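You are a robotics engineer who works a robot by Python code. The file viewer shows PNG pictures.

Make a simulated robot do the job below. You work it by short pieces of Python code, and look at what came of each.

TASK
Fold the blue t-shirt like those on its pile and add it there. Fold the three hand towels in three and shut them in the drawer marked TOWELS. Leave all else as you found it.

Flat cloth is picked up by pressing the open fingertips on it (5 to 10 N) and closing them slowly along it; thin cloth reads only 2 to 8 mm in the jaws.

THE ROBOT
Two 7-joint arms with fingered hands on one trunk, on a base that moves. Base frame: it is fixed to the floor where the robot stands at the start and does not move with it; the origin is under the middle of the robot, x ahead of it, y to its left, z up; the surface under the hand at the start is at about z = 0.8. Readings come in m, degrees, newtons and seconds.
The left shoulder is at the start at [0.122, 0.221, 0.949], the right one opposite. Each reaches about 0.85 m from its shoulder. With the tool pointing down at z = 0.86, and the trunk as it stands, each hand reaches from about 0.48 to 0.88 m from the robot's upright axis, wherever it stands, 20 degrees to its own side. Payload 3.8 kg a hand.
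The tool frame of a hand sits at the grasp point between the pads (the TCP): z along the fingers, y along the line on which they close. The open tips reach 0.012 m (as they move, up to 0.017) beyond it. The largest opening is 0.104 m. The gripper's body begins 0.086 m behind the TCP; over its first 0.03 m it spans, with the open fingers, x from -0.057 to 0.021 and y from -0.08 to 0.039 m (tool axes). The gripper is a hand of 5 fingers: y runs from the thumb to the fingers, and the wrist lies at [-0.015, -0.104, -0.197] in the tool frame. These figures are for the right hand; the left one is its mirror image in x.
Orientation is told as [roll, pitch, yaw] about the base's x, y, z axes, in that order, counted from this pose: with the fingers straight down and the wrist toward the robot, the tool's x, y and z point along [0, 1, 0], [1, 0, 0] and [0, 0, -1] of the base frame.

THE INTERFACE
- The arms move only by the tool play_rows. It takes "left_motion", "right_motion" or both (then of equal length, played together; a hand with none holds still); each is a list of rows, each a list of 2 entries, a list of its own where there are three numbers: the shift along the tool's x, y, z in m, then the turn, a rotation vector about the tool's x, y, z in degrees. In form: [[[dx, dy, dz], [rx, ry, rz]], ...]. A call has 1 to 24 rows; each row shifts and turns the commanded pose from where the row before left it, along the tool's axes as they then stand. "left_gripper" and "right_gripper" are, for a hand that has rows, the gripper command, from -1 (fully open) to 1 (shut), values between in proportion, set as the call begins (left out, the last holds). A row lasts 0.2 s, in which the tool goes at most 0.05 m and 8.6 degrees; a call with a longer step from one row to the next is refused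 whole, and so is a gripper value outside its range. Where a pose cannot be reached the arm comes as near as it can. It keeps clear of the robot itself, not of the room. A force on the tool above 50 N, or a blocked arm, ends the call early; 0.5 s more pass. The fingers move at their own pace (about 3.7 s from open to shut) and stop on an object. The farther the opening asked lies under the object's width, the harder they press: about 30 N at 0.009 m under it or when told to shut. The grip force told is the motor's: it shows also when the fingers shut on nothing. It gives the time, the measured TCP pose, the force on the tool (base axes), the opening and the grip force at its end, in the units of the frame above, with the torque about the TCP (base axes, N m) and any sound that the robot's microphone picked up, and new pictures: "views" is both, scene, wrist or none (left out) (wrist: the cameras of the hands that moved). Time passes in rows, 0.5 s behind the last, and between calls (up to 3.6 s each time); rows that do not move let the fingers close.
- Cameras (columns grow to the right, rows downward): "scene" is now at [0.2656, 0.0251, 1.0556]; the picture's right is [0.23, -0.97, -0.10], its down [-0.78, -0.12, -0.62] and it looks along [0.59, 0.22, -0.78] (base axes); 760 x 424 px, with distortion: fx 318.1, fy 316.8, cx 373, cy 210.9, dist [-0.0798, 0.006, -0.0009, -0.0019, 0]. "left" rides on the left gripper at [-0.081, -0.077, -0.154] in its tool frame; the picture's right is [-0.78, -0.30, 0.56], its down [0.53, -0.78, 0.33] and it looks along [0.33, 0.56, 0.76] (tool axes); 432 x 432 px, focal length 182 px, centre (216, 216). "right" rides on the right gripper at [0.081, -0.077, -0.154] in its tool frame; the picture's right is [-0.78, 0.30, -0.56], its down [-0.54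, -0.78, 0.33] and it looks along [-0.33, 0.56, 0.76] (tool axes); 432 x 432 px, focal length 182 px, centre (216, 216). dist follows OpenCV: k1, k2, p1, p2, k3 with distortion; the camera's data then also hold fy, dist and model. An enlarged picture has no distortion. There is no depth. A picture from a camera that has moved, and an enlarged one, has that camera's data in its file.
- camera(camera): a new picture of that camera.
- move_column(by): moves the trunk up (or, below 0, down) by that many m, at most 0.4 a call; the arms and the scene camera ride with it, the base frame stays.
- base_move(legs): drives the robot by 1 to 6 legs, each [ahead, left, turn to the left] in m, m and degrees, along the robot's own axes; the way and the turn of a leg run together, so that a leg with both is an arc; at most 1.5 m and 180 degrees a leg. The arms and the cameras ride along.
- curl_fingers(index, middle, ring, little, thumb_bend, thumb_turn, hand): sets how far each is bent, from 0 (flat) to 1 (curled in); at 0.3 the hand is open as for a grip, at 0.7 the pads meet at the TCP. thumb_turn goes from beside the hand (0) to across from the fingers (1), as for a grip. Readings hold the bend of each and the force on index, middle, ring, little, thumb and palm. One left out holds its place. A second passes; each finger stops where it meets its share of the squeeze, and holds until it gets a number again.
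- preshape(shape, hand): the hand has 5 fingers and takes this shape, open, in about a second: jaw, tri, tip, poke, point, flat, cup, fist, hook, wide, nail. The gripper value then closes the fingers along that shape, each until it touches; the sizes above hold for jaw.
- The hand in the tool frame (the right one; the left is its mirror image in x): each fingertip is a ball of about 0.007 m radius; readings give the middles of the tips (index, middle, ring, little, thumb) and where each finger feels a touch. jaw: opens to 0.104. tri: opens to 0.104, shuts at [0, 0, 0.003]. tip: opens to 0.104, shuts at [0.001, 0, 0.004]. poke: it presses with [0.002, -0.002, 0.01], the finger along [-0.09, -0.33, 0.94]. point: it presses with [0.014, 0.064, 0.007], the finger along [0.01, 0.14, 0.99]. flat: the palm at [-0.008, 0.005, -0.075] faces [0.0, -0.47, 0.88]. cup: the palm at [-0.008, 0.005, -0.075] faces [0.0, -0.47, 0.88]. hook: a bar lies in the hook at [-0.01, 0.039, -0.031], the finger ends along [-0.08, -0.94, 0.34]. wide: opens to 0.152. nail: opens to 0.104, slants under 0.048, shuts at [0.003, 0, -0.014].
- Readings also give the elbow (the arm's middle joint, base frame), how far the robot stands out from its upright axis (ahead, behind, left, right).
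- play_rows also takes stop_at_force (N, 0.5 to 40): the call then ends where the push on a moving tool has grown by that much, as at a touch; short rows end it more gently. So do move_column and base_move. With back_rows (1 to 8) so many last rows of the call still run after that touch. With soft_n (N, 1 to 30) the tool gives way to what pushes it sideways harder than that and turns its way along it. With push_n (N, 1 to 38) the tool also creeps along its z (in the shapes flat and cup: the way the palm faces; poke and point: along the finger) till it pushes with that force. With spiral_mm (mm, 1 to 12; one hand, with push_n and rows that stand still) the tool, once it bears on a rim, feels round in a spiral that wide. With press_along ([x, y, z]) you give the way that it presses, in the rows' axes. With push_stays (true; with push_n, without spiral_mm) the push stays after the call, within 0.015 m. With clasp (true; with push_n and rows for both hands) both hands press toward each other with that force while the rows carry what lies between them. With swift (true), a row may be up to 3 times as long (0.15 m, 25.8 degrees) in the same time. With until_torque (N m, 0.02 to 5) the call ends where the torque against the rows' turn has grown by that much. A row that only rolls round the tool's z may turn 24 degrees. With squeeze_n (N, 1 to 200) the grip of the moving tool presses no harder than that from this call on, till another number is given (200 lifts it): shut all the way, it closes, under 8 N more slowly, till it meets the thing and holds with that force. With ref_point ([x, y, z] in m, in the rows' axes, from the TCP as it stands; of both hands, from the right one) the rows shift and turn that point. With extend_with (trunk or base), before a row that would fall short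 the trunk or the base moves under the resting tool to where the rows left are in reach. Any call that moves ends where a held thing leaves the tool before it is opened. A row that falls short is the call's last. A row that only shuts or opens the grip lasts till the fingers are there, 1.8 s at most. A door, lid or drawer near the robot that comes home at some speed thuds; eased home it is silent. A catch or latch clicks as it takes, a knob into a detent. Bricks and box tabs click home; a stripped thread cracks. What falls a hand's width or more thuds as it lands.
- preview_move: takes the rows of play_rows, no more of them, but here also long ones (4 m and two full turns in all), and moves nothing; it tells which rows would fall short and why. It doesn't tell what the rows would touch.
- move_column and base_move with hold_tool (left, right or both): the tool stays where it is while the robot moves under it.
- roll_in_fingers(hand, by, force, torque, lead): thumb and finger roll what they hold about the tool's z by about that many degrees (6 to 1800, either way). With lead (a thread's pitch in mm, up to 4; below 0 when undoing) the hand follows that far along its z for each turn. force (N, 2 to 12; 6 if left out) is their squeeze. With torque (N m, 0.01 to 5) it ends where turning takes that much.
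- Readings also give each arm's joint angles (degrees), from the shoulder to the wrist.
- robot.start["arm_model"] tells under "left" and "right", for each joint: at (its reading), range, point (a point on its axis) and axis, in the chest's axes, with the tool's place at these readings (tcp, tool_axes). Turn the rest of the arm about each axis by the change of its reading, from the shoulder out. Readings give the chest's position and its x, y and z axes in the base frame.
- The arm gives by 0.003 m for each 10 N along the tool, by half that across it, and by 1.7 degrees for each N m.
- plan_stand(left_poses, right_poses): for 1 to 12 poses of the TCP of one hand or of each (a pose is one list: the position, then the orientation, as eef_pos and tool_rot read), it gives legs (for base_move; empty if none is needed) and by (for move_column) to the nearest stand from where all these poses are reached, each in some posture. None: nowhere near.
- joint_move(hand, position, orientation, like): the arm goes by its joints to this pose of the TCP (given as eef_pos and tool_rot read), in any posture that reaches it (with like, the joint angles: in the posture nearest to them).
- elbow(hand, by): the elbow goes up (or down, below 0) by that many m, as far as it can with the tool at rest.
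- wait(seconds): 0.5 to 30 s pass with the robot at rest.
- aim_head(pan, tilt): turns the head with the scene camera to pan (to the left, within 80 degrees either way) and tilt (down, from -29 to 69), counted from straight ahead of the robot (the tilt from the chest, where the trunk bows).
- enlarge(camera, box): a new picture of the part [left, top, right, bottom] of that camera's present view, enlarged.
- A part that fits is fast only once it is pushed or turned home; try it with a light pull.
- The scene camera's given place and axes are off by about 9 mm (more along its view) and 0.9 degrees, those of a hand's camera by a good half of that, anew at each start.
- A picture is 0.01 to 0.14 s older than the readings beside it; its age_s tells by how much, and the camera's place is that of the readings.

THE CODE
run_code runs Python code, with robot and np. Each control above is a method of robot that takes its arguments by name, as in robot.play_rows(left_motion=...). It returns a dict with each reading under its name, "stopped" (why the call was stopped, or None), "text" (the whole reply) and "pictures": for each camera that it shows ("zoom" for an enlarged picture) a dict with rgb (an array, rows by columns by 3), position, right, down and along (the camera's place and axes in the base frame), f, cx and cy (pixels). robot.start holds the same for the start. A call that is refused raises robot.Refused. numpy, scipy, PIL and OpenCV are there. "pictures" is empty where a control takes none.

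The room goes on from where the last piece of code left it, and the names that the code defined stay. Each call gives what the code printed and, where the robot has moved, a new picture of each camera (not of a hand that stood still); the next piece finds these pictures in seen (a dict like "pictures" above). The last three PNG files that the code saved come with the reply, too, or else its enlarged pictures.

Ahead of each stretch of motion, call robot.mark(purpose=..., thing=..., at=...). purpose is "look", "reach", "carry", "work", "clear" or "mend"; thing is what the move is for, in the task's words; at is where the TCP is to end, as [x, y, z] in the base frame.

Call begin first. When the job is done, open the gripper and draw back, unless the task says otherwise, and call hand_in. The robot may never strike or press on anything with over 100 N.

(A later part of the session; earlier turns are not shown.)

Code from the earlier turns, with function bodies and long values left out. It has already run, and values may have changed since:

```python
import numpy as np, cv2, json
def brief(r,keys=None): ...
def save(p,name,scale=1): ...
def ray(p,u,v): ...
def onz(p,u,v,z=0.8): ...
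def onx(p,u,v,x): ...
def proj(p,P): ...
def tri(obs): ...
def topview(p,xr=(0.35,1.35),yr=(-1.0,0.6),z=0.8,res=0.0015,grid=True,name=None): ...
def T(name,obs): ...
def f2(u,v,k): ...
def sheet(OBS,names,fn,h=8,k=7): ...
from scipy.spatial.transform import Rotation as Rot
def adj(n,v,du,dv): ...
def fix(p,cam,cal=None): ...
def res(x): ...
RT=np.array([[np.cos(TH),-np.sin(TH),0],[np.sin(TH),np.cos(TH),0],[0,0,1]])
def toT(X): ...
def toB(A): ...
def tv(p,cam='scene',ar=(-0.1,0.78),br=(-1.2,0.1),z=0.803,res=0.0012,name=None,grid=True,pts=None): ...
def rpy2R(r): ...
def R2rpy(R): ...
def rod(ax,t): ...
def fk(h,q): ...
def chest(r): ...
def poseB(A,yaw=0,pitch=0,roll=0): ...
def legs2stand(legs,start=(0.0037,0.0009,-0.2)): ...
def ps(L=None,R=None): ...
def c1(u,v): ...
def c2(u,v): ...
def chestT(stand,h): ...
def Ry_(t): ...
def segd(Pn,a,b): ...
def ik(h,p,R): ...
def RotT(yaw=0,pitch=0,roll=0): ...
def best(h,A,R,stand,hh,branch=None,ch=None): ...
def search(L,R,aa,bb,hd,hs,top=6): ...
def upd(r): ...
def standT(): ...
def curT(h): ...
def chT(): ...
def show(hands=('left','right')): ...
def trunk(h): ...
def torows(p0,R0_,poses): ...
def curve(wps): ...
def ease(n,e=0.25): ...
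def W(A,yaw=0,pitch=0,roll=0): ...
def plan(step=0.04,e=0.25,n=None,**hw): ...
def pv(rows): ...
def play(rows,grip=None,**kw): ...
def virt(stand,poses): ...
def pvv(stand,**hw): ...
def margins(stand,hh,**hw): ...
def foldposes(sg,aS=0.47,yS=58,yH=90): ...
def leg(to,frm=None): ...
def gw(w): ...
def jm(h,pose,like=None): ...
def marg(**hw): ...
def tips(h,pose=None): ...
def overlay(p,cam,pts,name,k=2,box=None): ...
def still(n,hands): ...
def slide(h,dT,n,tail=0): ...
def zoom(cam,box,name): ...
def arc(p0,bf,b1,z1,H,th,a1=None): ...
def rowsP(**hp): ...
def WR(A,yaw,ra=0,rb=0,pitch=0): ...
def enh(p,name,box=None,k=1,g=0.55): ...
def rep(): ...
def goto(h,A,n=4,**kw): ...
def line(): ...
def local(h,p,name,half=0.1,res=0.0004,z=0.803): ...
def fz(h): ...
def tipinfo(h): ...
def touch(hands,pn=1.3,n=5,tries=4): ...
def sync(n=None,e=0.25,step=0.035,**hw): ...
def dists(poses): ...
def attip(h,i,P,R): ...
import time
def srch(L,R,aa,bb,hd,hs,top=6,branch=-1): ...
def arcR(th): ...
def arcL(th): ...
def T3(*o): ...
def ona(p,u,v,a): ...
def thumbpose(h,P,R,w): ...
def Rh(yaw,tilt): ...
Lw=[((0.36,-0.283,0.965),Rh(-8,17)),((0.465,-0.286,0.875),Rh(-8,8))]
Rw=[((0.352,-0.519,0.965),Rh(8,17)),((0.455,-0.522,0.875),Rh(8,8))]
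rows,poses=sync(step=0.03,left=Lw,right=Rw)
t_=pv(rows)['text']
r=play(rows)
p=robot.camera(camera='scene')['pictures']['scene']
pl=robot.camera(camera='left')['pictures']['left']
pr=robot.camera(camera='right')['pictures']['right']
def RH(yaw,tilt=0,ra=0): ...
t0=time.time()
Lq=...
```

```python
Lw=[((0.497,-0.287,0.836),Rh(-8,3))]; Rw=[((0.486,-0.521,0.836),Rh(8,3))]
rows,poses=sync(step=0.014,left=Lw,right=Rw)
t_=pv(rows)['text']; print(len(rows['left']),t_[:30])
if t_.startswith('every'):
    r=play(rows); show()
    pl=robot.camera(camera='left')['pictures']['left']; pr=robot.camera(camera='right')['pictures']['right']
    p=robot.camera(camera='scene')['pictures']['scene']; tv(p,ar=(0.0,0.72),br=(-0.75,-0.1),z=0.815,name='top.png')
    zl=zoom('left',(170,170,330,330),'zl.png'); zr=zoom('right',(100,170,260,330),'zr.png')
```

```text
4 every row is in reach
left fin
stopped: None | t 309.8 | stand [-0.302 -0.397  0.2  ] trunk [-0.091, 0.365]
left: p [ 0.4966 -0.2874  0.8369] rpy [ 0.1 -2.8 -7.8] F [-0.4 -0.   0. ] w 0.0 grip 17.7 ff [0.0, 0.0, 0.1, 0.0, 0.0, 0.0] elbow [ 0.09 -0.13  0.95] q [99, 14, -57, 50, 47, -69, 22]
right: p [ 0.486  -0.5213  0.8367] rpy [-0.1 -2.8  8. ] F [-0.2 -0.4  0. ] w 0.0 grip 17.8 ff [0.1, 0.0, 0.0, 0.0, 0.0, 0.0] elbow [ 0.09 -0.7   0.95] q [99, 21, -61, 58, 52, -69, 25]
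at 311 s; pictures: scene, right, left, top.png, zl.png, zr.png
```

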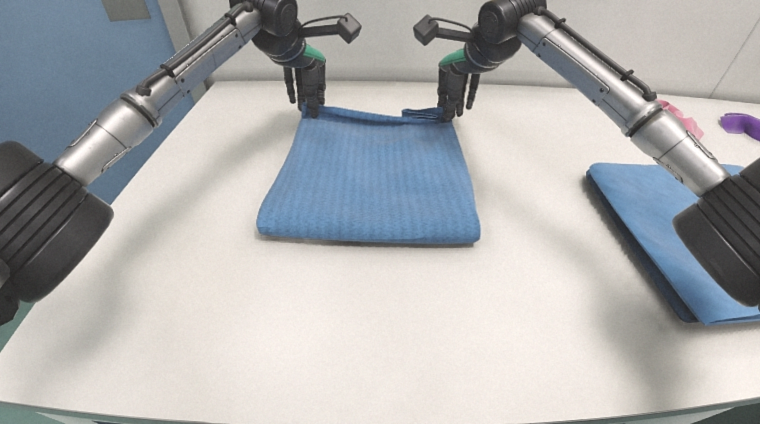

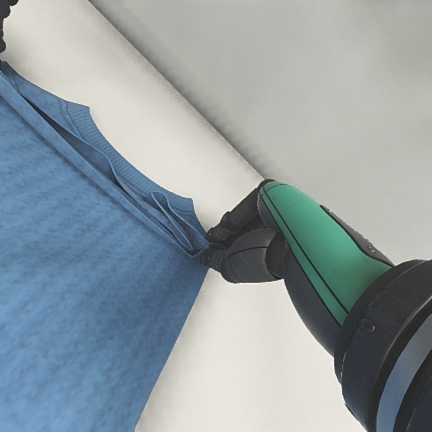

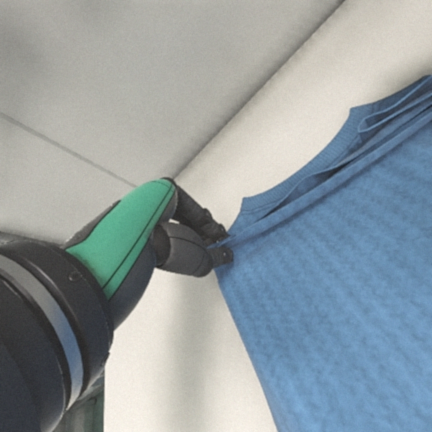

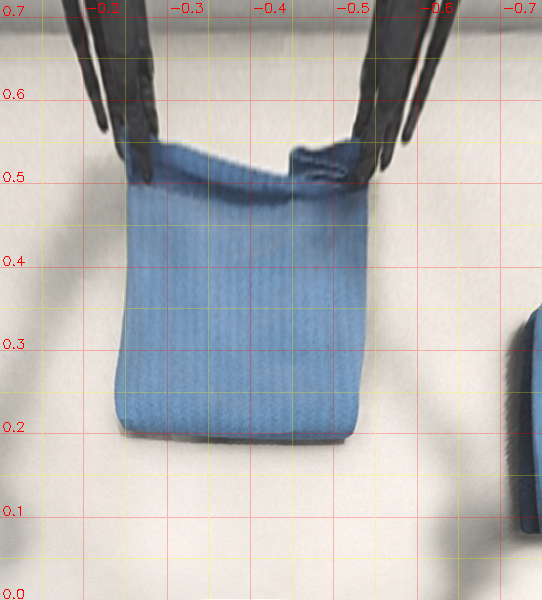

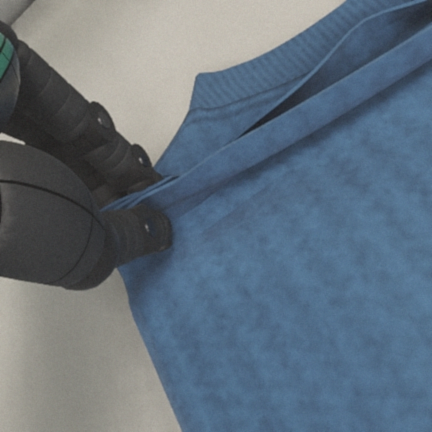

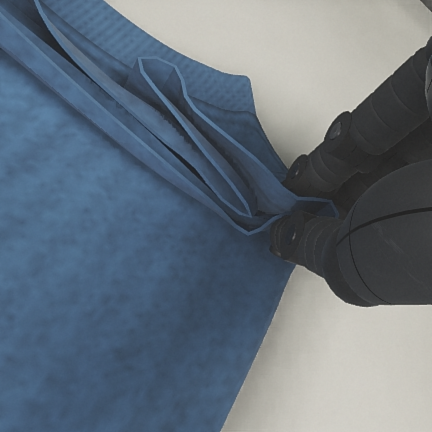

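```python
pL,RL=curT('left'); pR,RR=curT('right')
WL=W((0.21,-0.17,0.90),-55); WRr=W((0.25,-0.53,0.90),35)
robot.mark(purpose='clear',thing='blue t-shirt',at=list(toB(WL[0])))
fl=[(pL+np.array([0.005*i,0,0.0004*i*i]),Rh(-8,3+2.2*i)) for i in range(1,7)]
fr_=[(pR+np.array([0.006*i,0,0.0004*i*i]),Rh(8,3+2.2*i)) for i in range(1,7)]
cl,Ll=curve([fl[-1],(pL+[0.028,0.005,0.045],Rh(-10,17)),((0.42,-0.25,0.91),Rh(-22,10)),WL])
cr,Lr=curve([fr_[-1],(pR+[0.034,0,0.045],Rh(9,17)),((0.42,-0.525,0.91),Rh(17,10)),WRr])
n=12
PL=fl+[cl(t) for t in ease(n,0.2)]; PR=fr_+[cr(t) for t in ease(n,0.2)]
rows=rowsP(left=PL,right=PR)
mx=max(np.linalg.norm(r_[1]) for h in rows for r_ in rows[h]); ms=max(np.linalg.norm(r_[0]) for h in rows for r_ in rows[h]); print(len(PL),mx,ms)
marg(left=PL[::2],right=PR[::2])
t_=pv(rows)['text']; print(t_[:200])
if t_.startswith('every') and mx<8.55 and ms<0.05:
    r=play(rows,grip={'left':gw(0.024),'right':gw(0.024)}); show()
    p=robot.camera(camera='scene')['pictures']['scene']; tv(p,ar=(0.0,0.72),br=(-0.75,-0.1),z=0.815,name='top.png')
```

```text
18 5.513258383206795 0.04367842488002515
left [(36, 0.58), (41, 0.58), (44, 0.58), (46, 0.57), (52, 0.56), (53, 0.5), (52, 0.46), (51, 0.42), (46, 0.39)]
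right [(48, 0.57), (49, 0.57), (49, 0.57), (50, 0.56), (53, 0.55), (53, 0.5), (52, 0.46), (50, 0.42), (45, 0.39)]
every row is in reach
left fingertips at the last pose, as now bent (base frame): [[0.628, 0.065, 0.894], [0.639, 0.076, 0.894], [0.649, 0.092, 0.898], [0.66, 0.102, 0.911], [0.62, 0.079, 0.895]]
righ
stopped: None | t 314.7 | stand [-0.302 -0.397  0.2  ] trunk [-0.091, 0.365]
left: p [ 0.2105 -0.1694  0.8998] rpy [  0.1  -0.3 -55. ] F [ 0.5 -0.3  0.1] w 0.0255 grip 0.1 ff [0.0, 0.0, 0.0, 0.0, 0.0, 0.0] elbow [-0.08  0.09  0.95] q [79, 69, -36, 115, 99, -80, -13]
right: p [ 0.2496 -0.5295  0.8992] rpy [-0.1  0.  34.6] F [ 0.2 -0.1 -0.3] w 0.0241 grip 0.1 ff [0.0, 0.0, 0.1, 0.0, 0.0, 0.0] elbow [-0.   -0.84  0.95] q [93, 54, -52, 116, 77, -82, 22]
at 315 s; pictures: scene, right, left, top.png
```

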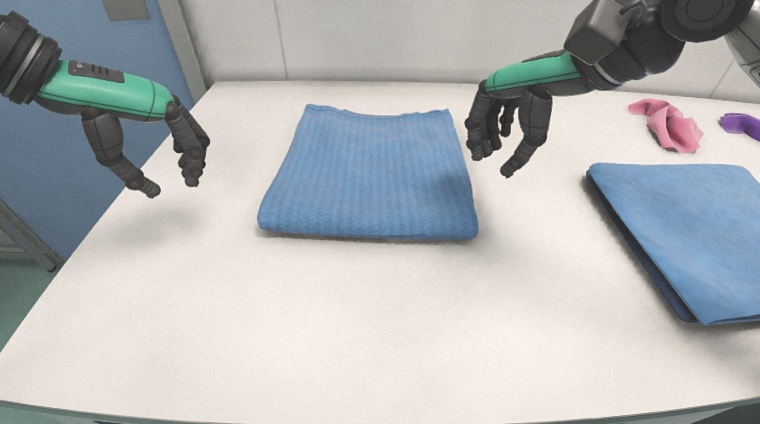

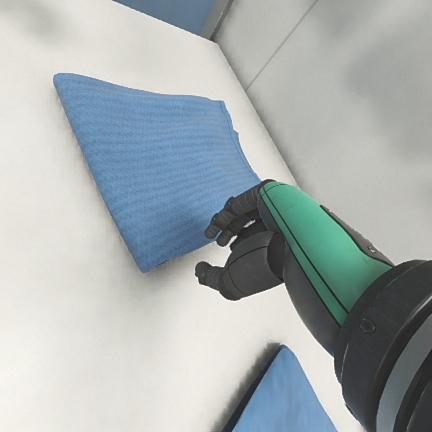

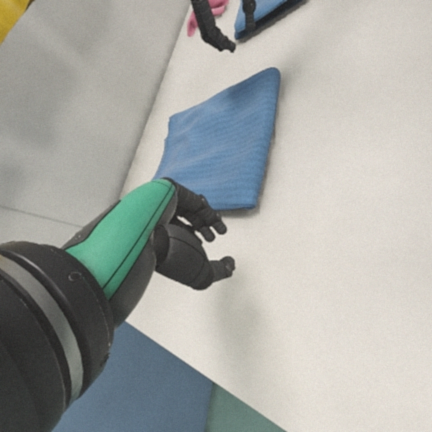

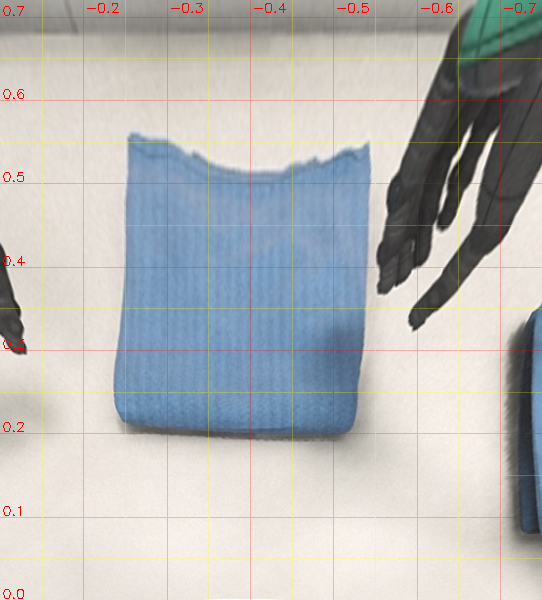

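```python
pS=zoom('scene',(240,95,500,255),'pS.png'); pLz=zoom('left',(170,50,300,230),'pL.png'); pRz=zoom('right',(95,190,205,300),'pR.png')
```

```text
at 315 s; pictures: pS.png, pL.png, pR.png
```

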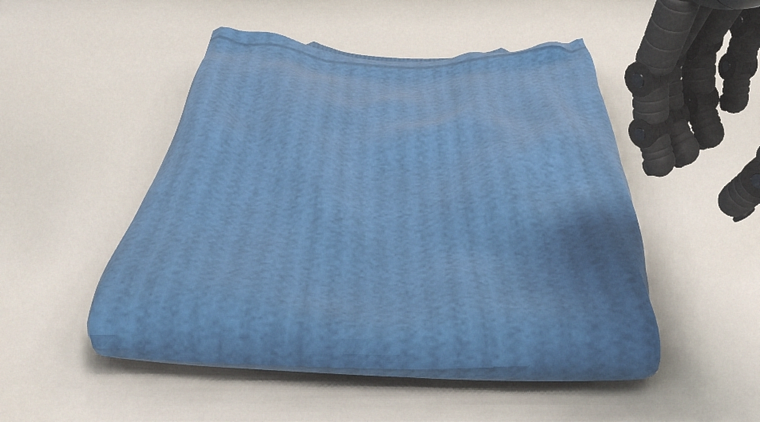

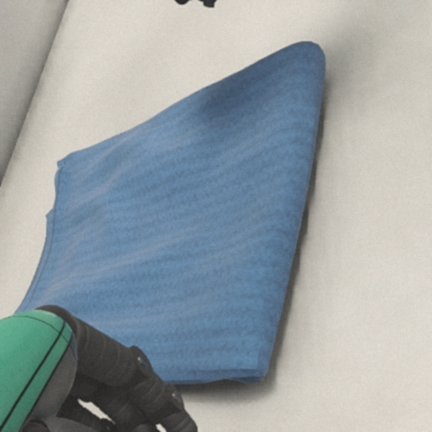

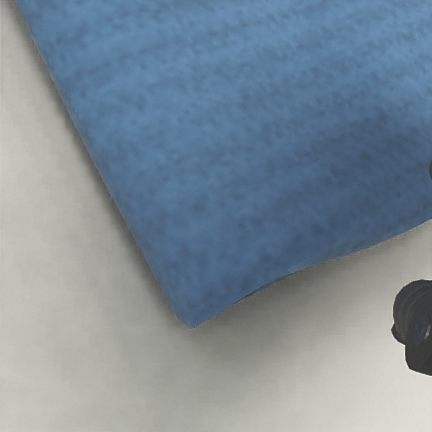

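```python
S_=fix(pS,'scene');L_=fix(pLz,'left');R_=fix(pRz,'right')
print('FR',T3((S_,660,358),(R_,192,328),(L_,322,50)))
print('FL',T3((S_,90,340),(L_,266,378)))
print('hem R',T3((S_,582,39),(L_,58,162)))
def rT(p,u,v):
    o,d=ray(p,u,v); return toT(o),RT.T@d
# tangent lines of the roll in the a-z plane
for nm,p_,uvs in(('scene low',S_,[(130,360),(400,378),(620,381)]),('left cam',L_,[(272,350),(300,220),(323,80)]),('right cam',R_,[(30,40),(100,190),(175,310)])):
    for uv in uvs:
        o,d=rT(p_,*uv); print(nm,[np.round(o+d*(z-o[2])/d[2],3)[:2] for z in(0.80,0.815,0.83)])
```

```text
FR (array([ 0.2077, -0.5214,  0.8176]), [0.003, 0.0066, 0.0051])
FL (array([ 0.2205, -0.2423,  0.8141]), [0.0017, 0.0017])
hem R (array([ 0.5441, -0.5423,  0.8187]), [0.002, 0.002])
scene low [array([ 0.222, -0.26 ]), array([ 0.209, -0.266]), array([ 0.196, -0.272])]
scene low [array([ 0.212, -0.397]), array([ 0.199, -0.397]), array([ 0.186, -0.396])]
scene low [array([ 0.211, -0.508]), array([ 0.198, -0.502]), array([ 0.186, -0.496])]
left cam [array([ 0.225, -0.268]), array([ 0.217, -0.26 ]), array([ 0.21 , -0.253])]
left cam [array([ 0.218, -0.373]), array([ 0.211, -0.359]), array([ 0.204, -0.345])]
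left cam [array([ 0.216, -0.51 ]), array([ 0.209, -0.488]), array([ 0.202, -0.466])]
right cam [array([ 0.202, -0.414]), array([ 0.198, -0.42 ]), array([ 0.195, -0.425])]
right cam [array([ 0.2  , -0.469]), array([ 0.196, -0.471]), array([ 0.193, -0.474])]
right cam [array([ 0.203, -0.515]), array([ 0.2  , -0.515]), array([ 0.196, -0.514])]
at 315 s; pictures: none, as the robot has not moved
```

```python
robot.mark(purpose='reach',thing='blue t-shirt',at=list(toB([0.215,-0.505,0.82])))
r=upd(robot.move_column(by=0.12)); print(r['stopped']); show()
r=upd(robot.aim_head(pan=-80,tilt=15)); pc=r['pictures']['scene']
```

```text
None
stopped: None | t 316.7 | stand [-0.302 -0.397  0.2  ] trunk [-0.211, 0.245]
left: p [ 0.2106 -0.1692  1.0177] rpy [ -0.1   0.2 -55. ] F [ 0.1 -0.5 -0.2] w 0.0255 grip 0.0 ff [0.1, 0.0, 0.0, 0.0, 0.1, 0.0] elbow [-0.09  0.05  1.04] q [62, 54, -28, 104, 87, -89, -18]
right: p [ 0.2501 -0.5292  1.0175] rpy [ 0.1  0.2 35. ] F [-0.3 -0.4 -0.3] w 0.0241 grip 0.0 ff [0.1, 0.0, 0.0, 0.1, 0.0, 0.1] elbow [-0.03 -0.8   1.04] q [71, 42, -40, 105, 66, -87, 13]
at 319 s; pictures: scene, right, left
```

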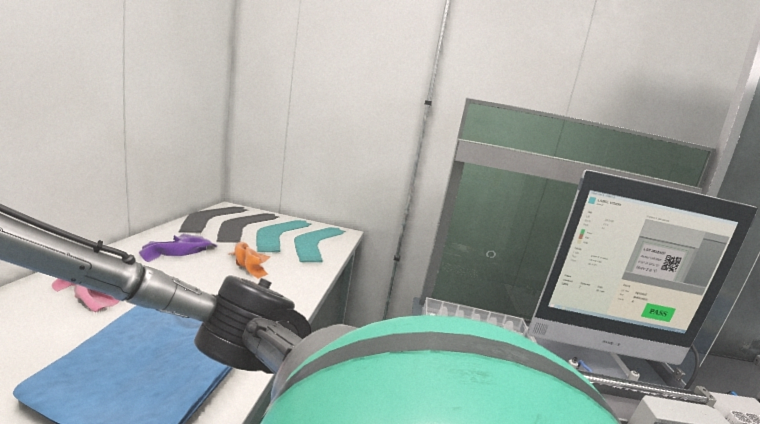

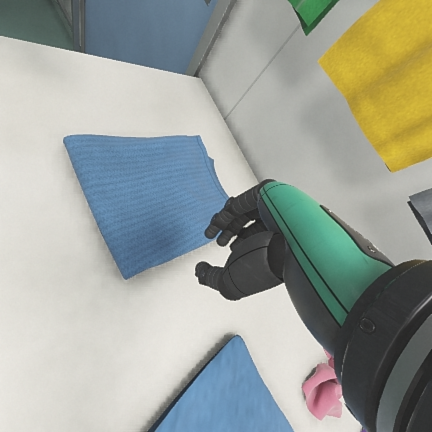

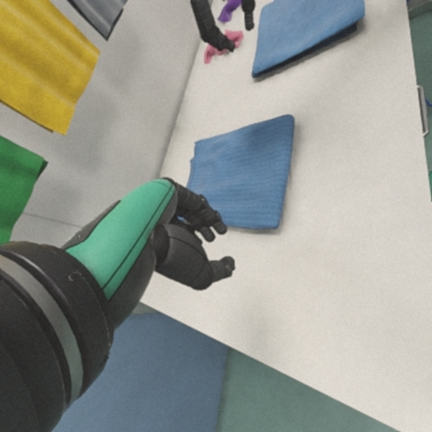

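```python
T2=(-0.264,-0.53,-40)
print(leg(T2))
r=upd(robot.base_move(legs=[leg(T2)])); print(r['stopped']); pc2=r['pictures']['scene']
r=upd(robot.aim_head(pan=25,tilt=33)); show()
p=r['pictures']['scene']; tv(p,ar=(-0.05,0.72),br=(-1.2,-0.1),z=0.815,name='top.png'); save(pc2,'cart.png')
```

```text
[0.0822, -0.1145, -40.2]
None
stopped: None | t 323.2 | stand [ -0.259  -0.525 -39.4  ] trunk [-0.212, 0.245]
left: p [ 0.2761 -0.6785  1.0195] rpy [ -0.1   0.  -94.8] F [ 0.1 -0.2  0.1] w 0.0255 grip 0.0 ff [0.1, 0.0, 0.0, 0.0, 0.1, 0.0] elbow [ 0.19 -0.32  1.04] q [62, 54, -28, 104, 87, -89, -18]
right: p [ 0.0763 -0.9803  1.0189] rpy [ 0.1  0.1 -4.8] F [ 0.1 -0.2 -0.4] w 0.0241 grip 0.0 ff [0.0, 0.1, 0.0, 0.1, 0.1, 0.0] elbow [-0.31 -1.01  1.05] q [71, 42, -40, 105, 66, -87, 13]
at 323 s; pictures: scene, right, left, top.png, cart.png
```

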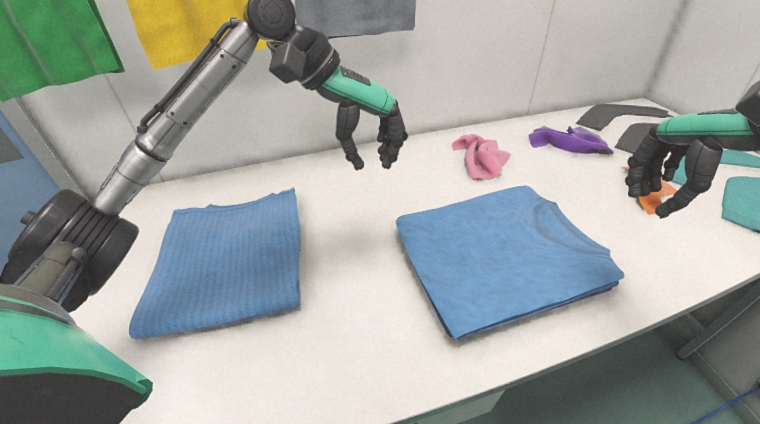

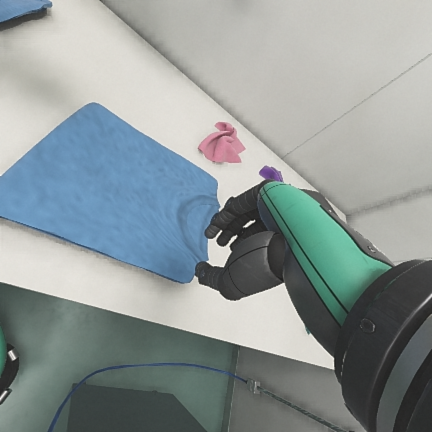

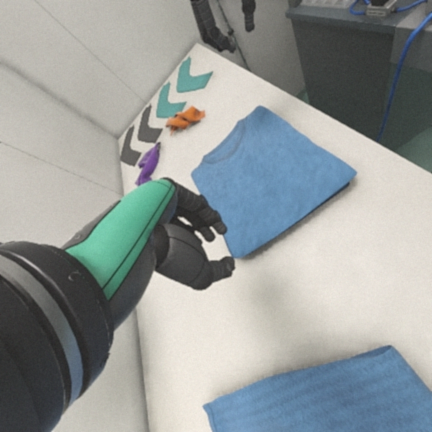

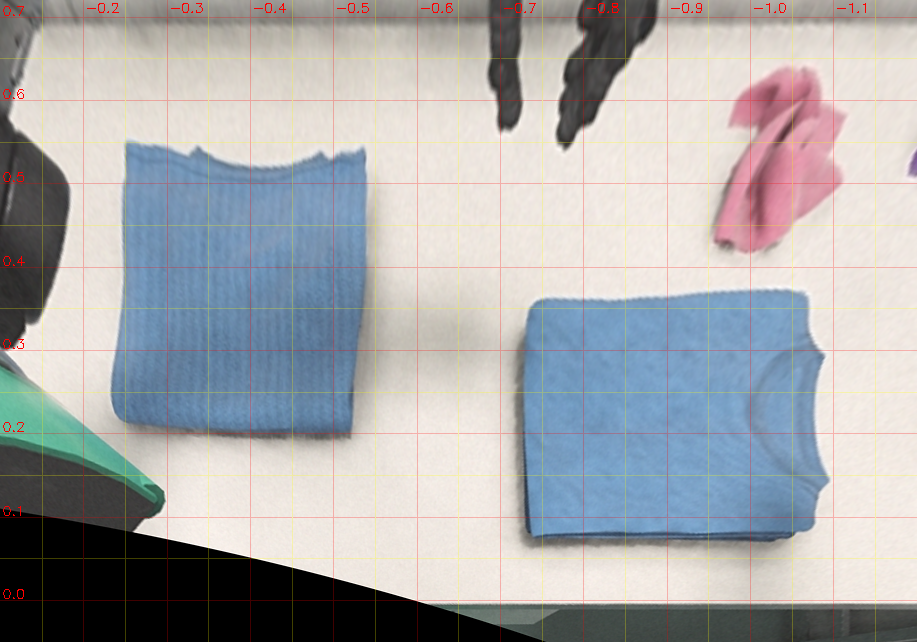

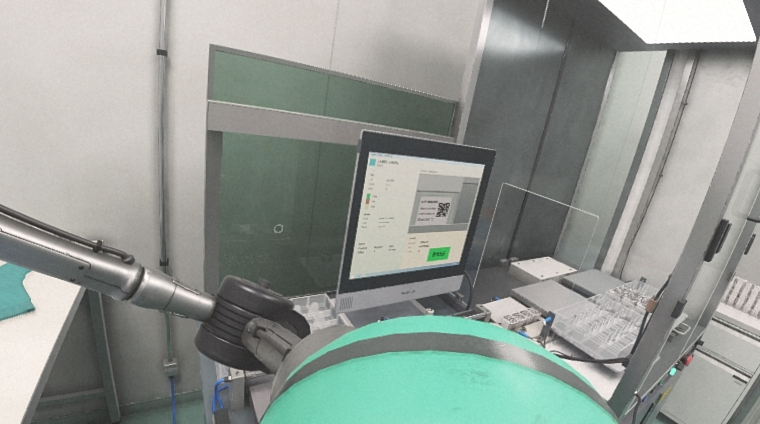

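```python
c1=fix(pc,'scene'); c2=fix(pc2,'scene')
print('monitor TL',T3((c1,586,170),(c2,362,130)),'BL',T3((c1,531,335),(c2,335,313)))
print('guard TL',T3((c1,467,99),(c2,209,45)))
qS=zoom('scene',(385,170,640,350),'qS.png'); qL=zoom('left',(180,90,370,280),'qL.png'); qR=zoom('right',(0,80,230,310),'qR.png')
```

```text
monitor TL (array([-0.587 , -1.2955,  1.2807]), [0.0005, 0.0005]) BL (array([-0.5782, -1.2663,  0.83  ]), [0.0048, 0.0048])
guard TL (array([-0.2842, -1.4177,  1.4006]), [0.0011, 0.0011])
at 323 s; pictures: qS.png, qL.png, qR.png
```

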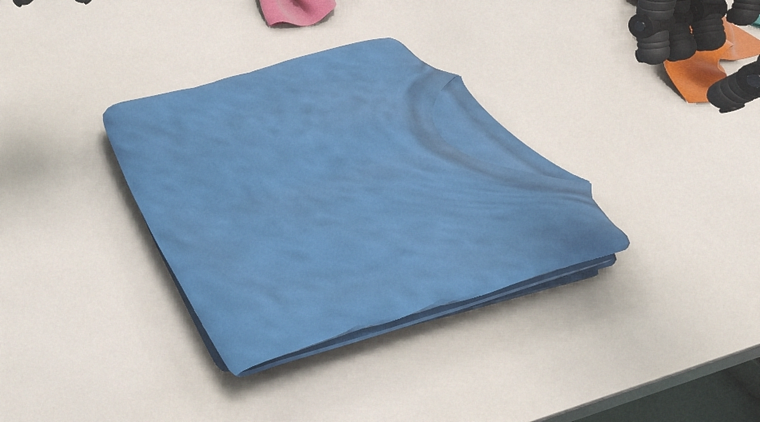

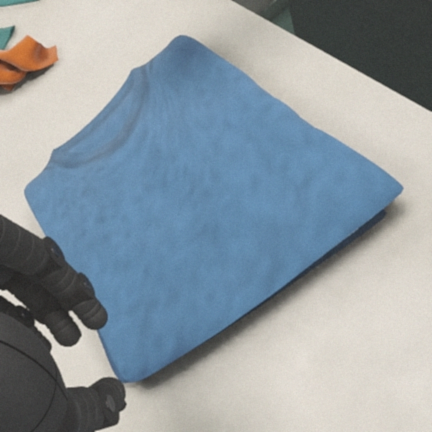

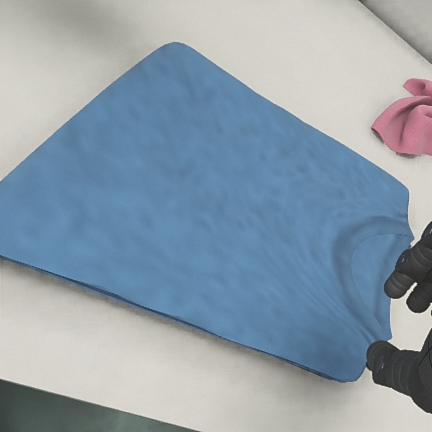

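```python
S_=fix(qS,'scene');L_=fix(qL,'left');R_=fix(qR,'right')
print('near fold',T3((S_,236,375),(L_,403,189)))
print('far fold',T3((S_,106,110),(L_,126,381),(R_,175,43)))
print('far shoulder',T3((S_,397,40),(L_,25,190),(R_,408,191)))
print('near shoulder',T3((S_,628,243),(L_,181,37),(R_,353,381)))
print('collar far',T3((S_,461,76),(L_,52,151),(R_,413,237)))
print('collar near',T3((S_,591,183),(L_,132,70),(R_,391,338)))
for w_ in(0.05,0.06):
  for yw,tl in((-125,-20),(-135,-20),(-150,-20),(-160,-20)):
    print(yw,tl,end=' '); marg(left=[((0.21,-0.505,0.825),RH(yw,tl))])
```

```text
near fold (array([ 0.0736, -0.7389,  0.8203]), [0.0005, 0.0005])
far fold (array([ 0.3392, -0.7341,  0.8288]), [0.0021, 0.0047, 0.0061])
far shoulder (array([ 0.3513, -1.0533,  0.8251]), [0.0039, 0.0039, 0.0048])
near shoulder (array([ 0.0784, -1.0558,  0.827 ]), [0.0026, 0.0053, 0.0072])
collar far (array([ 0.2915, -1.0868,  0.815 ]), [0.0029, 0.0047, 0.0054])
collar near (array([ 0.1417, -1.0937,  0.814 ]), [0.0016, 0.0049, 0.006])
-125 -20 left [(29, 0.34)]
-135 -20 left [(31, 0.35)]
-150 -20 left [(32, 0.35)]
-160 -20 left [(33, 0.35)]
-125 -20 left [(29, 0.34)]
-135 -20 left [(31, 0.35)]
-150 -20 left [(32, 0.35)]
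-160 -20 left [(33, 0.35)]
at 323 s; pictures: none, as the robot has not moved
```

```python
def towsim(path,C0=(0.365,-0.39),rho=0.117,th0=0):
    C=np.array(C0,float); r=np.array(path[0])-C; th=th0; out=[]
    for p0,p1 in zip(path[:-1],path[1:]):
        for k in range(10):
            v=(np.array(p1)-np.array(p0))/10; rp=np.array([-r[1],r[0]])
            F=np.linalg.solve(np.eye(2)+np.outer(rp,rp)/rho**2,v); w=rp@F/rho**2
            C=C+F; th+=np.degrees(w); c,s=np.cos(w),np.sin(w); r=np.array([c*r[0]-s*r[1],s*r[0]+c*r[1]])
        out.append((C.copy(),th,np.degrees(np.arctan2(F[1],F[0])-np.arctan2(r[1],r[0]))%360))
    return out
def rot2(v,d): c,s=np.cos(np.radians(d)),np.sin(np.radians(d)); return np.array([c*v[0]-s*v[1],s*v[0]+c*v[1]])
for path in([(0.2075,-0.493),(0.185,-0.54),(0.19,-0.59),(0.22,-0.63),(0.27,-0.66),(0.32,-0.675),(0.36,-0.68),(0.40,-0.68)],
            [(0.2075,-0.493),(0.17,-0.53),(0.16,-0.58),(0.19,-0.63),(0.25,-0.66),(0.32,-0.675),(0.36,-0.68),(0.40,-0.68)]):
    for p_,(C,th,phi) in zip(path[1:],towsim(path)):
        print(p_,'C',np.round(C,3),'th',round(th),'phi',round(phi),'FL',np.round(C+rot2(np.array([0.212,-0.27])-[0.365,-0.39],th),3))
    print()
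marg(left=[((0.2075,-0.493,0.82),RH(-172,-13)),((0.185,-0.54,0.83),RH(-165,-8)),((0.22,-0.63,0.83),RH(-145,0)),((0.32,-0.675,0.83),RH(-122,0)),((0.36,-0.68,0.83),RH(-114,0))])
marg(right=[((0.16,-0.56,0.82),RH(55,13)),((0.17,-0.59,0.82),RH(65,13)),((0.2,-0.6,0.82),RH(72,13)),((0.2,-0.6,0.82),RH(60,30))])
```

```text
(0.185, -0.54) C [ 0.332 -0.422] th 5 phi 7 FL [ 0.168 -0.318]
(0.19, -0.59) C [ 0.317 -0.451] th 14 phi 17 FL [ 0.14  -0.373]
(0.22, -0.63) C [ 0.32 -0.47] th 25 phi 36 FL [ 0.131 -0.425]
(0.27, -0.66) C [ 0.333 -0.481] th 38 phi 55 FL [ 0.138 -0.48 ]
(0.32, -0.675) C [ 0.346 -0.487] th 49 phi 63 FL [ 0.155 -0.524]
(0.36, -0.68) C [ 0.357 -0.49 ] th 58 phi 64 FL [ 0.174 -0.556]
(0.4, -0.68) C [ 0.369 -0.493] th 67 phi 60 FL [ 0.198 -0.586]

(0.17, -0.53) C [ 0.324 -0.421] th 2 phi 2 FL [ 0.166 -0.307]
(0.16, -0.58) C [ 0.299 -0.453] th 9 phi 11 FL [ 0.129 -0.359]
(0.19, -0.63) C [ 0.299 -0.476] th 22 phi 33 FL [ 0.113 -0.42 ]
(0.25, -0.66) C [ 0.317 -0.483] th 36 phi 73 FL [ 0.123 -0.476]
(0.32, -0.675) C [ 0.337 -0.486] th 52 phi 69 FL [ 0.148 -0.532]
(0.36, -0.68) C [ 0.348 -0.49 ] th 61 phi 57 FL [ 0.169 -0.565]
(0.4, -0.68) C [ 0.36  -0.494] th 69 phi 53 FL [ 0.194 -0.595]

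left [(38, 0.37), (37, 0.38), (43, 0.45), (48, 0.52), (48, 0.54)]
right [(30, 0.47), (30, 0.5), (23, 0.55), (33, 0.52)]
at 323 s; pictures: none, as the robot has not moved
```

```python
robot.mark(purpose='reach',thing='blue t-shirt',at=list(toB([0.2075,-0.493,0.82])))
GL=((0.2075,-0.493,0.858),RH(-172,-13))
rows,poses=sync(step=0.035,left=[((0.225,-0.54,0.92),RH(-150,-8)),GL],right=[((0.085,-0.85,0.97),RH(28,7)),((0.09,-0.80,0.95),RH(42,10))])
t_=pv(rows)['text']; print(len(rows['left']),t_[:200])
if t_.startswith('every'):
    r=play(rows,grip={'left':gw(0.03),'right':gw(0.03)}); show(); print(np.round(tips('left'),4))
    pl=robot.camera(camera='left')['pictures']['left']
    local('left',pl,'ll.png',z=0.815); zl=zoom('left',(160,170,320,330),'zl.png')
```

```text
12 every row is in reach
left fingertips at the last pose, as now bent (base frame): [[0.665, -0.247, 0.849], [0.67, -0.263, 0.849], [0.674, -0.28, 0.852], [0.675, -0.295, 0.865], [0.703, -0.241, 0.859]]
stopped: None | t 326.1 | stand [ -0.259  -0.525 -39.4  ] trunk [-0.212, 0.245]
left: p [ 0.2076 -0.4925  0.8583] rpy [  -0.2   13.  -172.1] F [0.  0.6 0.8] w 0.0304 grip 0.2 ff [0.0, 0.1, 0.1, 0.1, 0.0, 0.0] elbow [ 0.14 -0.2   1.08] q [24, 80, -21, 120, 102, -94, -99]
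right: p [ 0.0904 -0.7999  0.9504] rpy [ -0.3 -10.   42.1] F [-0.3 -0.2 -0.2] w 0.0293 grip 0.1 ff [0.0, 0.0, 0.0, 0.0, 0.1, 0.1] elbow [-0.29 -0.97  0.98] q [58, 33, -44, 113, 80, -74, -21]
[[ 0.1874 -0.4891  0.8495]
 [ 0.1897 -0.5066  0.8504]
 [ 0.1897 -0.5236  0.8522]
 [ 0.1879 -0.5388  0.8646]
 [ 0.2308 -0.4891  0.8608]]
at 326 s; pictures: scene, right, left, ll.png, zl.png
```

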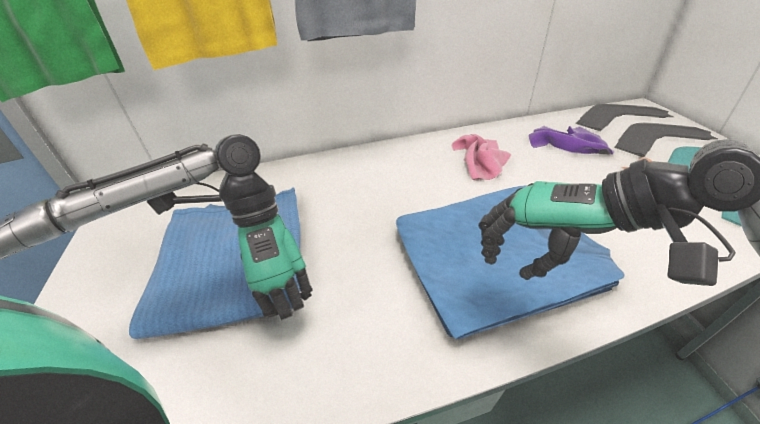

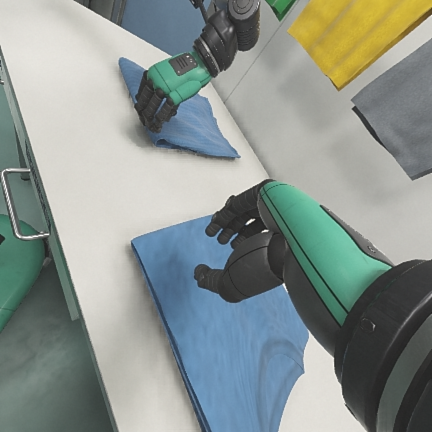

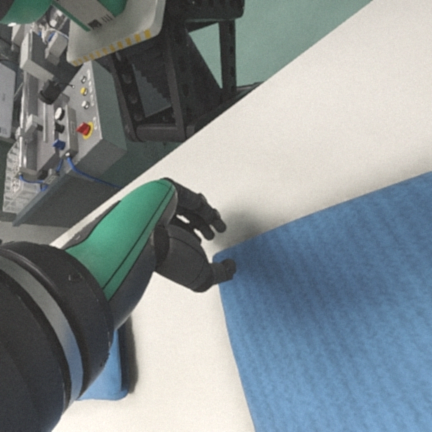

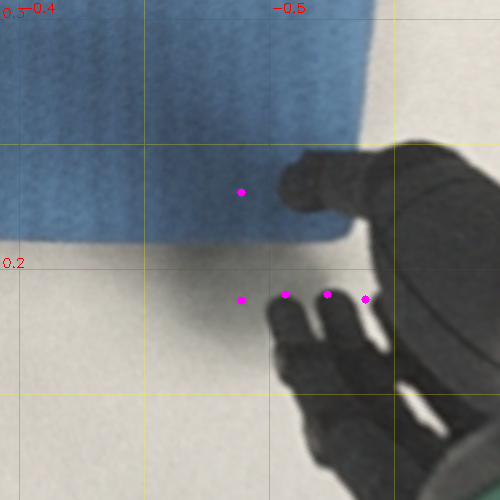

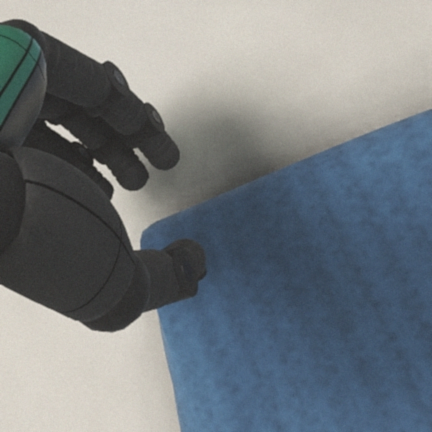

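```python
r=play({'left':slide('left',np.array([0.2135,-0.499,0.8215])-curT('left')[0],4)}); show(['left'])
touch(['left'],pn=1.6); tipinfo('left')
zl=zoom('left',(160,170,320,330),'zl.png'); zr=zoom('right',(125,95,205,175),'zr.png')
```

```text
stopped: None | t 327.3 | stand [ -0.259  -0.525 -39.4  ] trunk [-0.212, 0.245]
left: p [ 0.2135 -0.4995  0.8205] rpy [  -0.3   12.9 -172. ] F [0.  0.6 0.8] w 0.0305 grip 0.1 ff [0.0, 0.1, 0.0, 0.1, 0.1, 0.1] elbow [ 0.14 -0.21  1.05] q [24, 75, -24, 116, 96, -94, -101]
touch [('left', 0.8206, 0.7)]
   tips [[-0.0062, 0.021, 0.0042], [0.0115, 0.0209, 0.0032], [-0.0006, -0.0226, 0.0034]] z [0.8118 0.8127 0.8224]
at 329 s; pictures: scene, left, zl.png, zr.png
```

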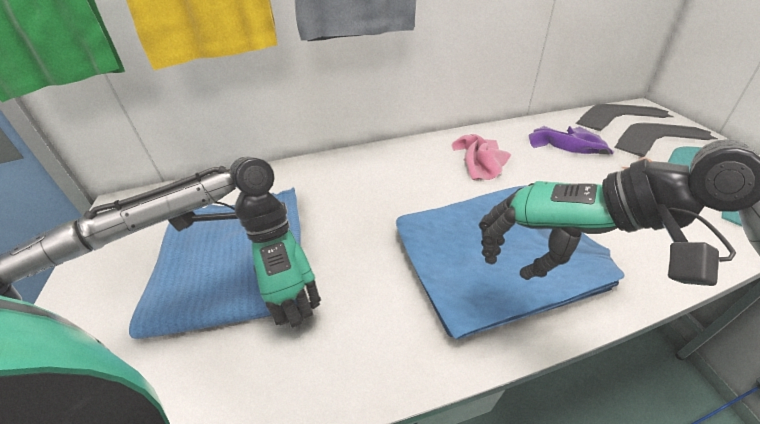

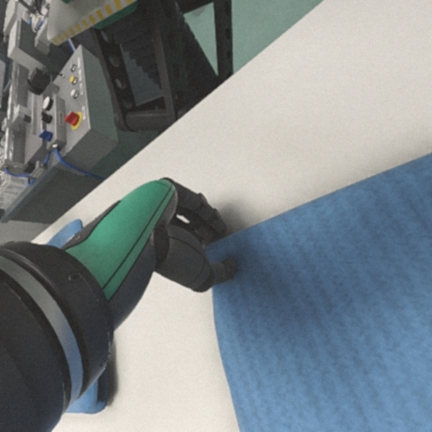

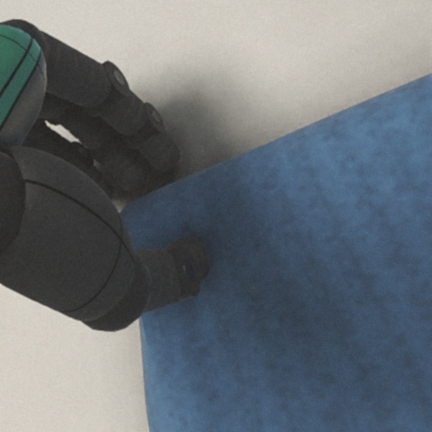

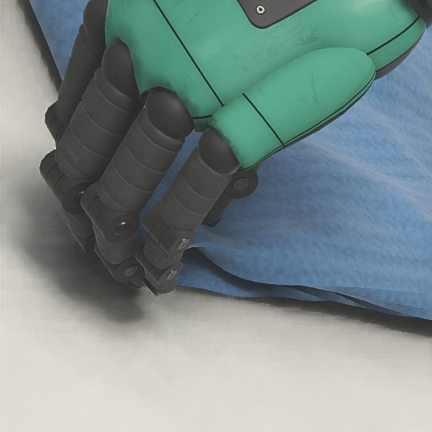

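```python
r=play({'left':slide('left',(0,0,-0.004),2)},stop_at_force=1.5); show(['left']); tipinfo('left')
if fz('left')<3.2:
    r=play(still(9,['left']),grip={'left':1},push_n=2.0,squeeze_n=18); show(['left']); tipinfo('left')
    zl=zoom('left',(160,170,320,330),'zl.png'); zr=zoom('right',(125,95,205,175),'zr.png')
```

```text
STOPPED stopped in row 2 (left hand): the force on the tool changed by as much as was asked; the commanded pose now lies on the row's line, as far along as the tool got
stopped: stopped in row 2 (left hand): the force on the tool changed by as much as was asked; the commanded pose now lies on the row's line, as far along as the tool got | t 329.9 | stand [ -0.259  -0.525 -39.4  ] trunk [-0.212, 0.245]
left: p [ 0.2131 -0.4995  0.817 ] rpy [  -0.3   13.  -172. ] F [-0.5  0.8  1.5] w 0.0284 grip 0.2 ff [0.2, 0.0, 0.0, 0.0, 0.0, 0.0] elbow [ 0.14 -0.21  1.05] q [24, 74, -25, 116, 96, -93, -101]
   tips [[-0.0062, 0.021, 0.0042], [0.0115, 0.0209, 0.0032], [0.0003, -0.0242, 0.0023]] z [0.8082 0.8091 0.8202]
stopped: None | t 333.4 | stand [ -0.259  -0.525 -39.4  ] trunk [-0.212, 0.245]
left: p [ 0.2133 -0.5     0.8182] rpy [  -0.2   13.  -171.9] F [-0.1  0.7  2.2] w 0.0 grip 18.0 ff [0.1, 0.0, 0.0, 0.1, 0.0, 0.1] elbow [ 0.14 -0.21  1.05] q [24, 74, -25, 116, 96, -93, -101]
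   tips [[-0.01, 0.0031, 0.0038], [0.0104, 0.0059, 0.0043], [-0.0014, -0.0116, 0.0035]] z [0.8138 0.8126 0.8174]
at 333 s; pictures: scene, left, zl.png, zr.png
```

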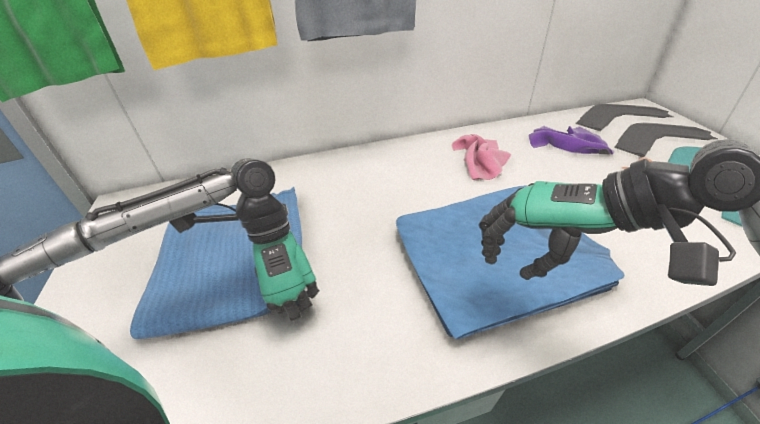

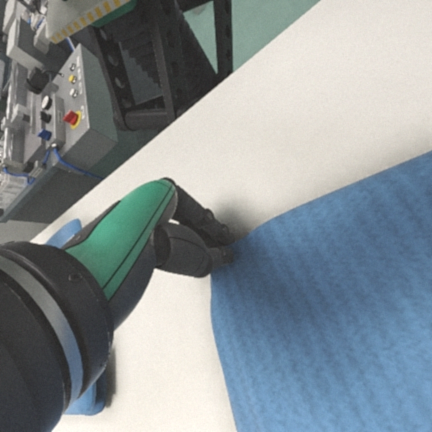

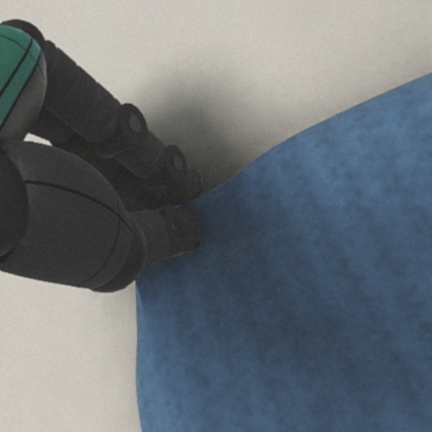

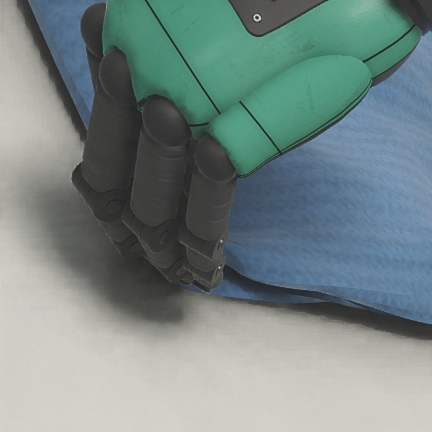

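```python
robot.mark(purpose='carry',thing='blue t-shirt',at=list(toB([0.38,-0.68,0.835])))
r=play({'left':slide('left',(-0.007,-0.008,0.014),3)},stop_at_force=4); show(['left']); tipinfo('left')
zl=zoom('left',(160,170,320,330),'zl.png'); zr=zoom('right',(125,95,205,175),'zr.png'); enh(zl,'zl.png',k=1.5)
```

```text
stopped: None | t 334.6 | stand [ -0.259  -0.525 -39.4  ] trunk [-0.212, 0.245]
left: p [ 0.2063 -0.5077  0.8319] rpy [  -0.3   13.  -172. ] F [0.2 0.9 0. ] w 0.0 grip 18.1 ff [0.0, 0.0, 0.0, 0.0, 0.1, 0.1] elbow [ 0.14 -0.21  1.05] q [26, 73, -24, 117, 96, -95, -98]
   tips [[-0.01, 0.0031, 0.0038], [0.0104, 0.0059, 0.0043], [-0.0014, -0.0116, 0.0035]] z [0.8276 0.8263 0.8311]
at 335 s; pictures: scene, left, zr.png, zl.png
```

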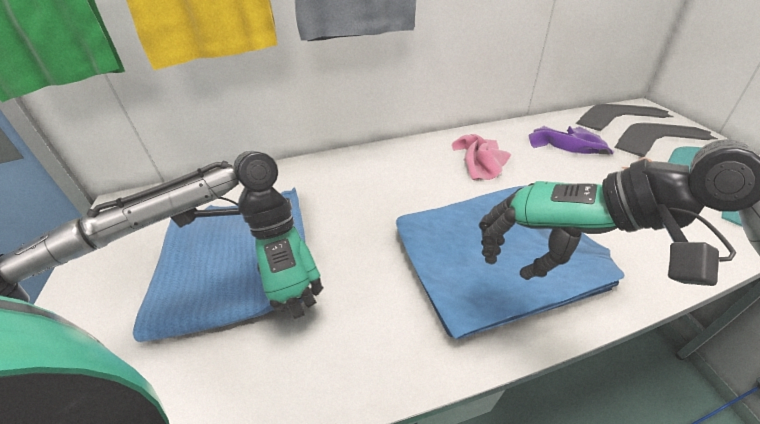

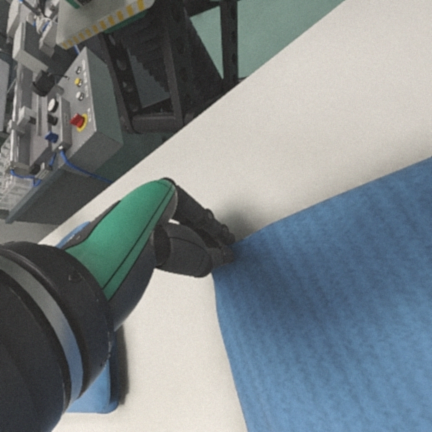

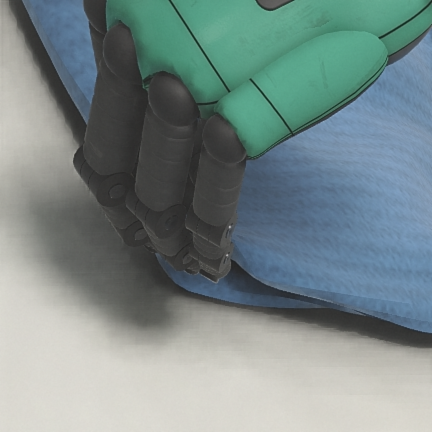

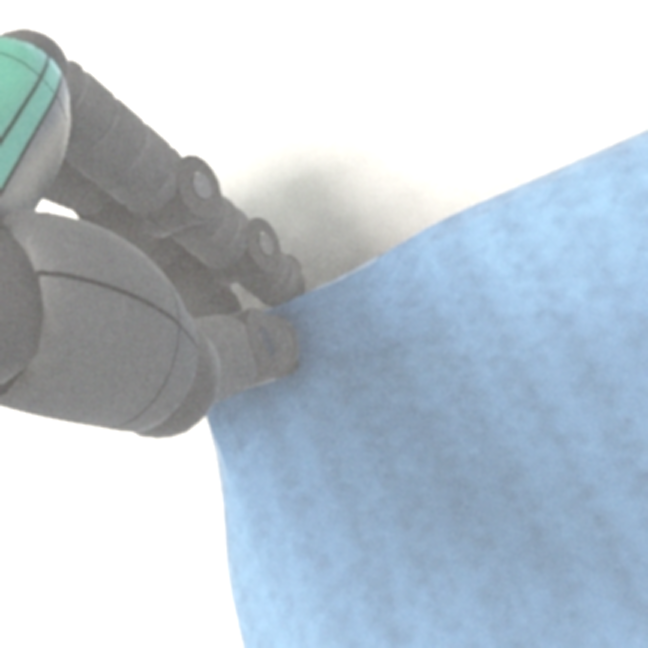

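```python
Lw=[((0.187,-0.545,0.833),RH(-167,-10)),((0.19,-0.59,0.833),RH(-158,-7)),((0.22,-0.632,0.833),RH(-147,-4)),((0.27,-0.662,0.833),RH(-134,-2))]
rows,poses=plan(step=0.018,left=Lw)
t_=pv(rows)['text']; print(len(rows['left']),t_[:30])
if t_.startswith('every'):
    r=play(rows); show(['left']); tipinfo('left')
    p=robot.camera(camera='scene')['pictures']['scene']; tv(p,ar=(-0.05,0.72),br=(-1.2,-0.1),z=0.815,name='top.png')
```

```text
14 every row is in reach
left fin
stopped: None | t 337.7 | stand [ -0.259  -0.525 -39.4  ] trunk [-0.212, 0.245]
left: p [ 0.2697 -0.6625  0.8334] rpy [   0.1    1.9 -134. ] F [-0.5  0.2  0. ] w 0.0 grip 17.8 ff [0.0, 0.0, 0.0, 0.0, 0.0, 0.0] elbow [ 0.16 -0.34  0.97] q [46, 45, -30, 89, 88, -92, -70]
   tips [[-0.01, 0.0031, 0.0038], [0.0107, 0.0069, 0.0047], [-0.0008, -0.0102, 0.0041]] z [0.8295 0.8285 0.8296]
at 338 s; pictures: scene, left, top.png
```

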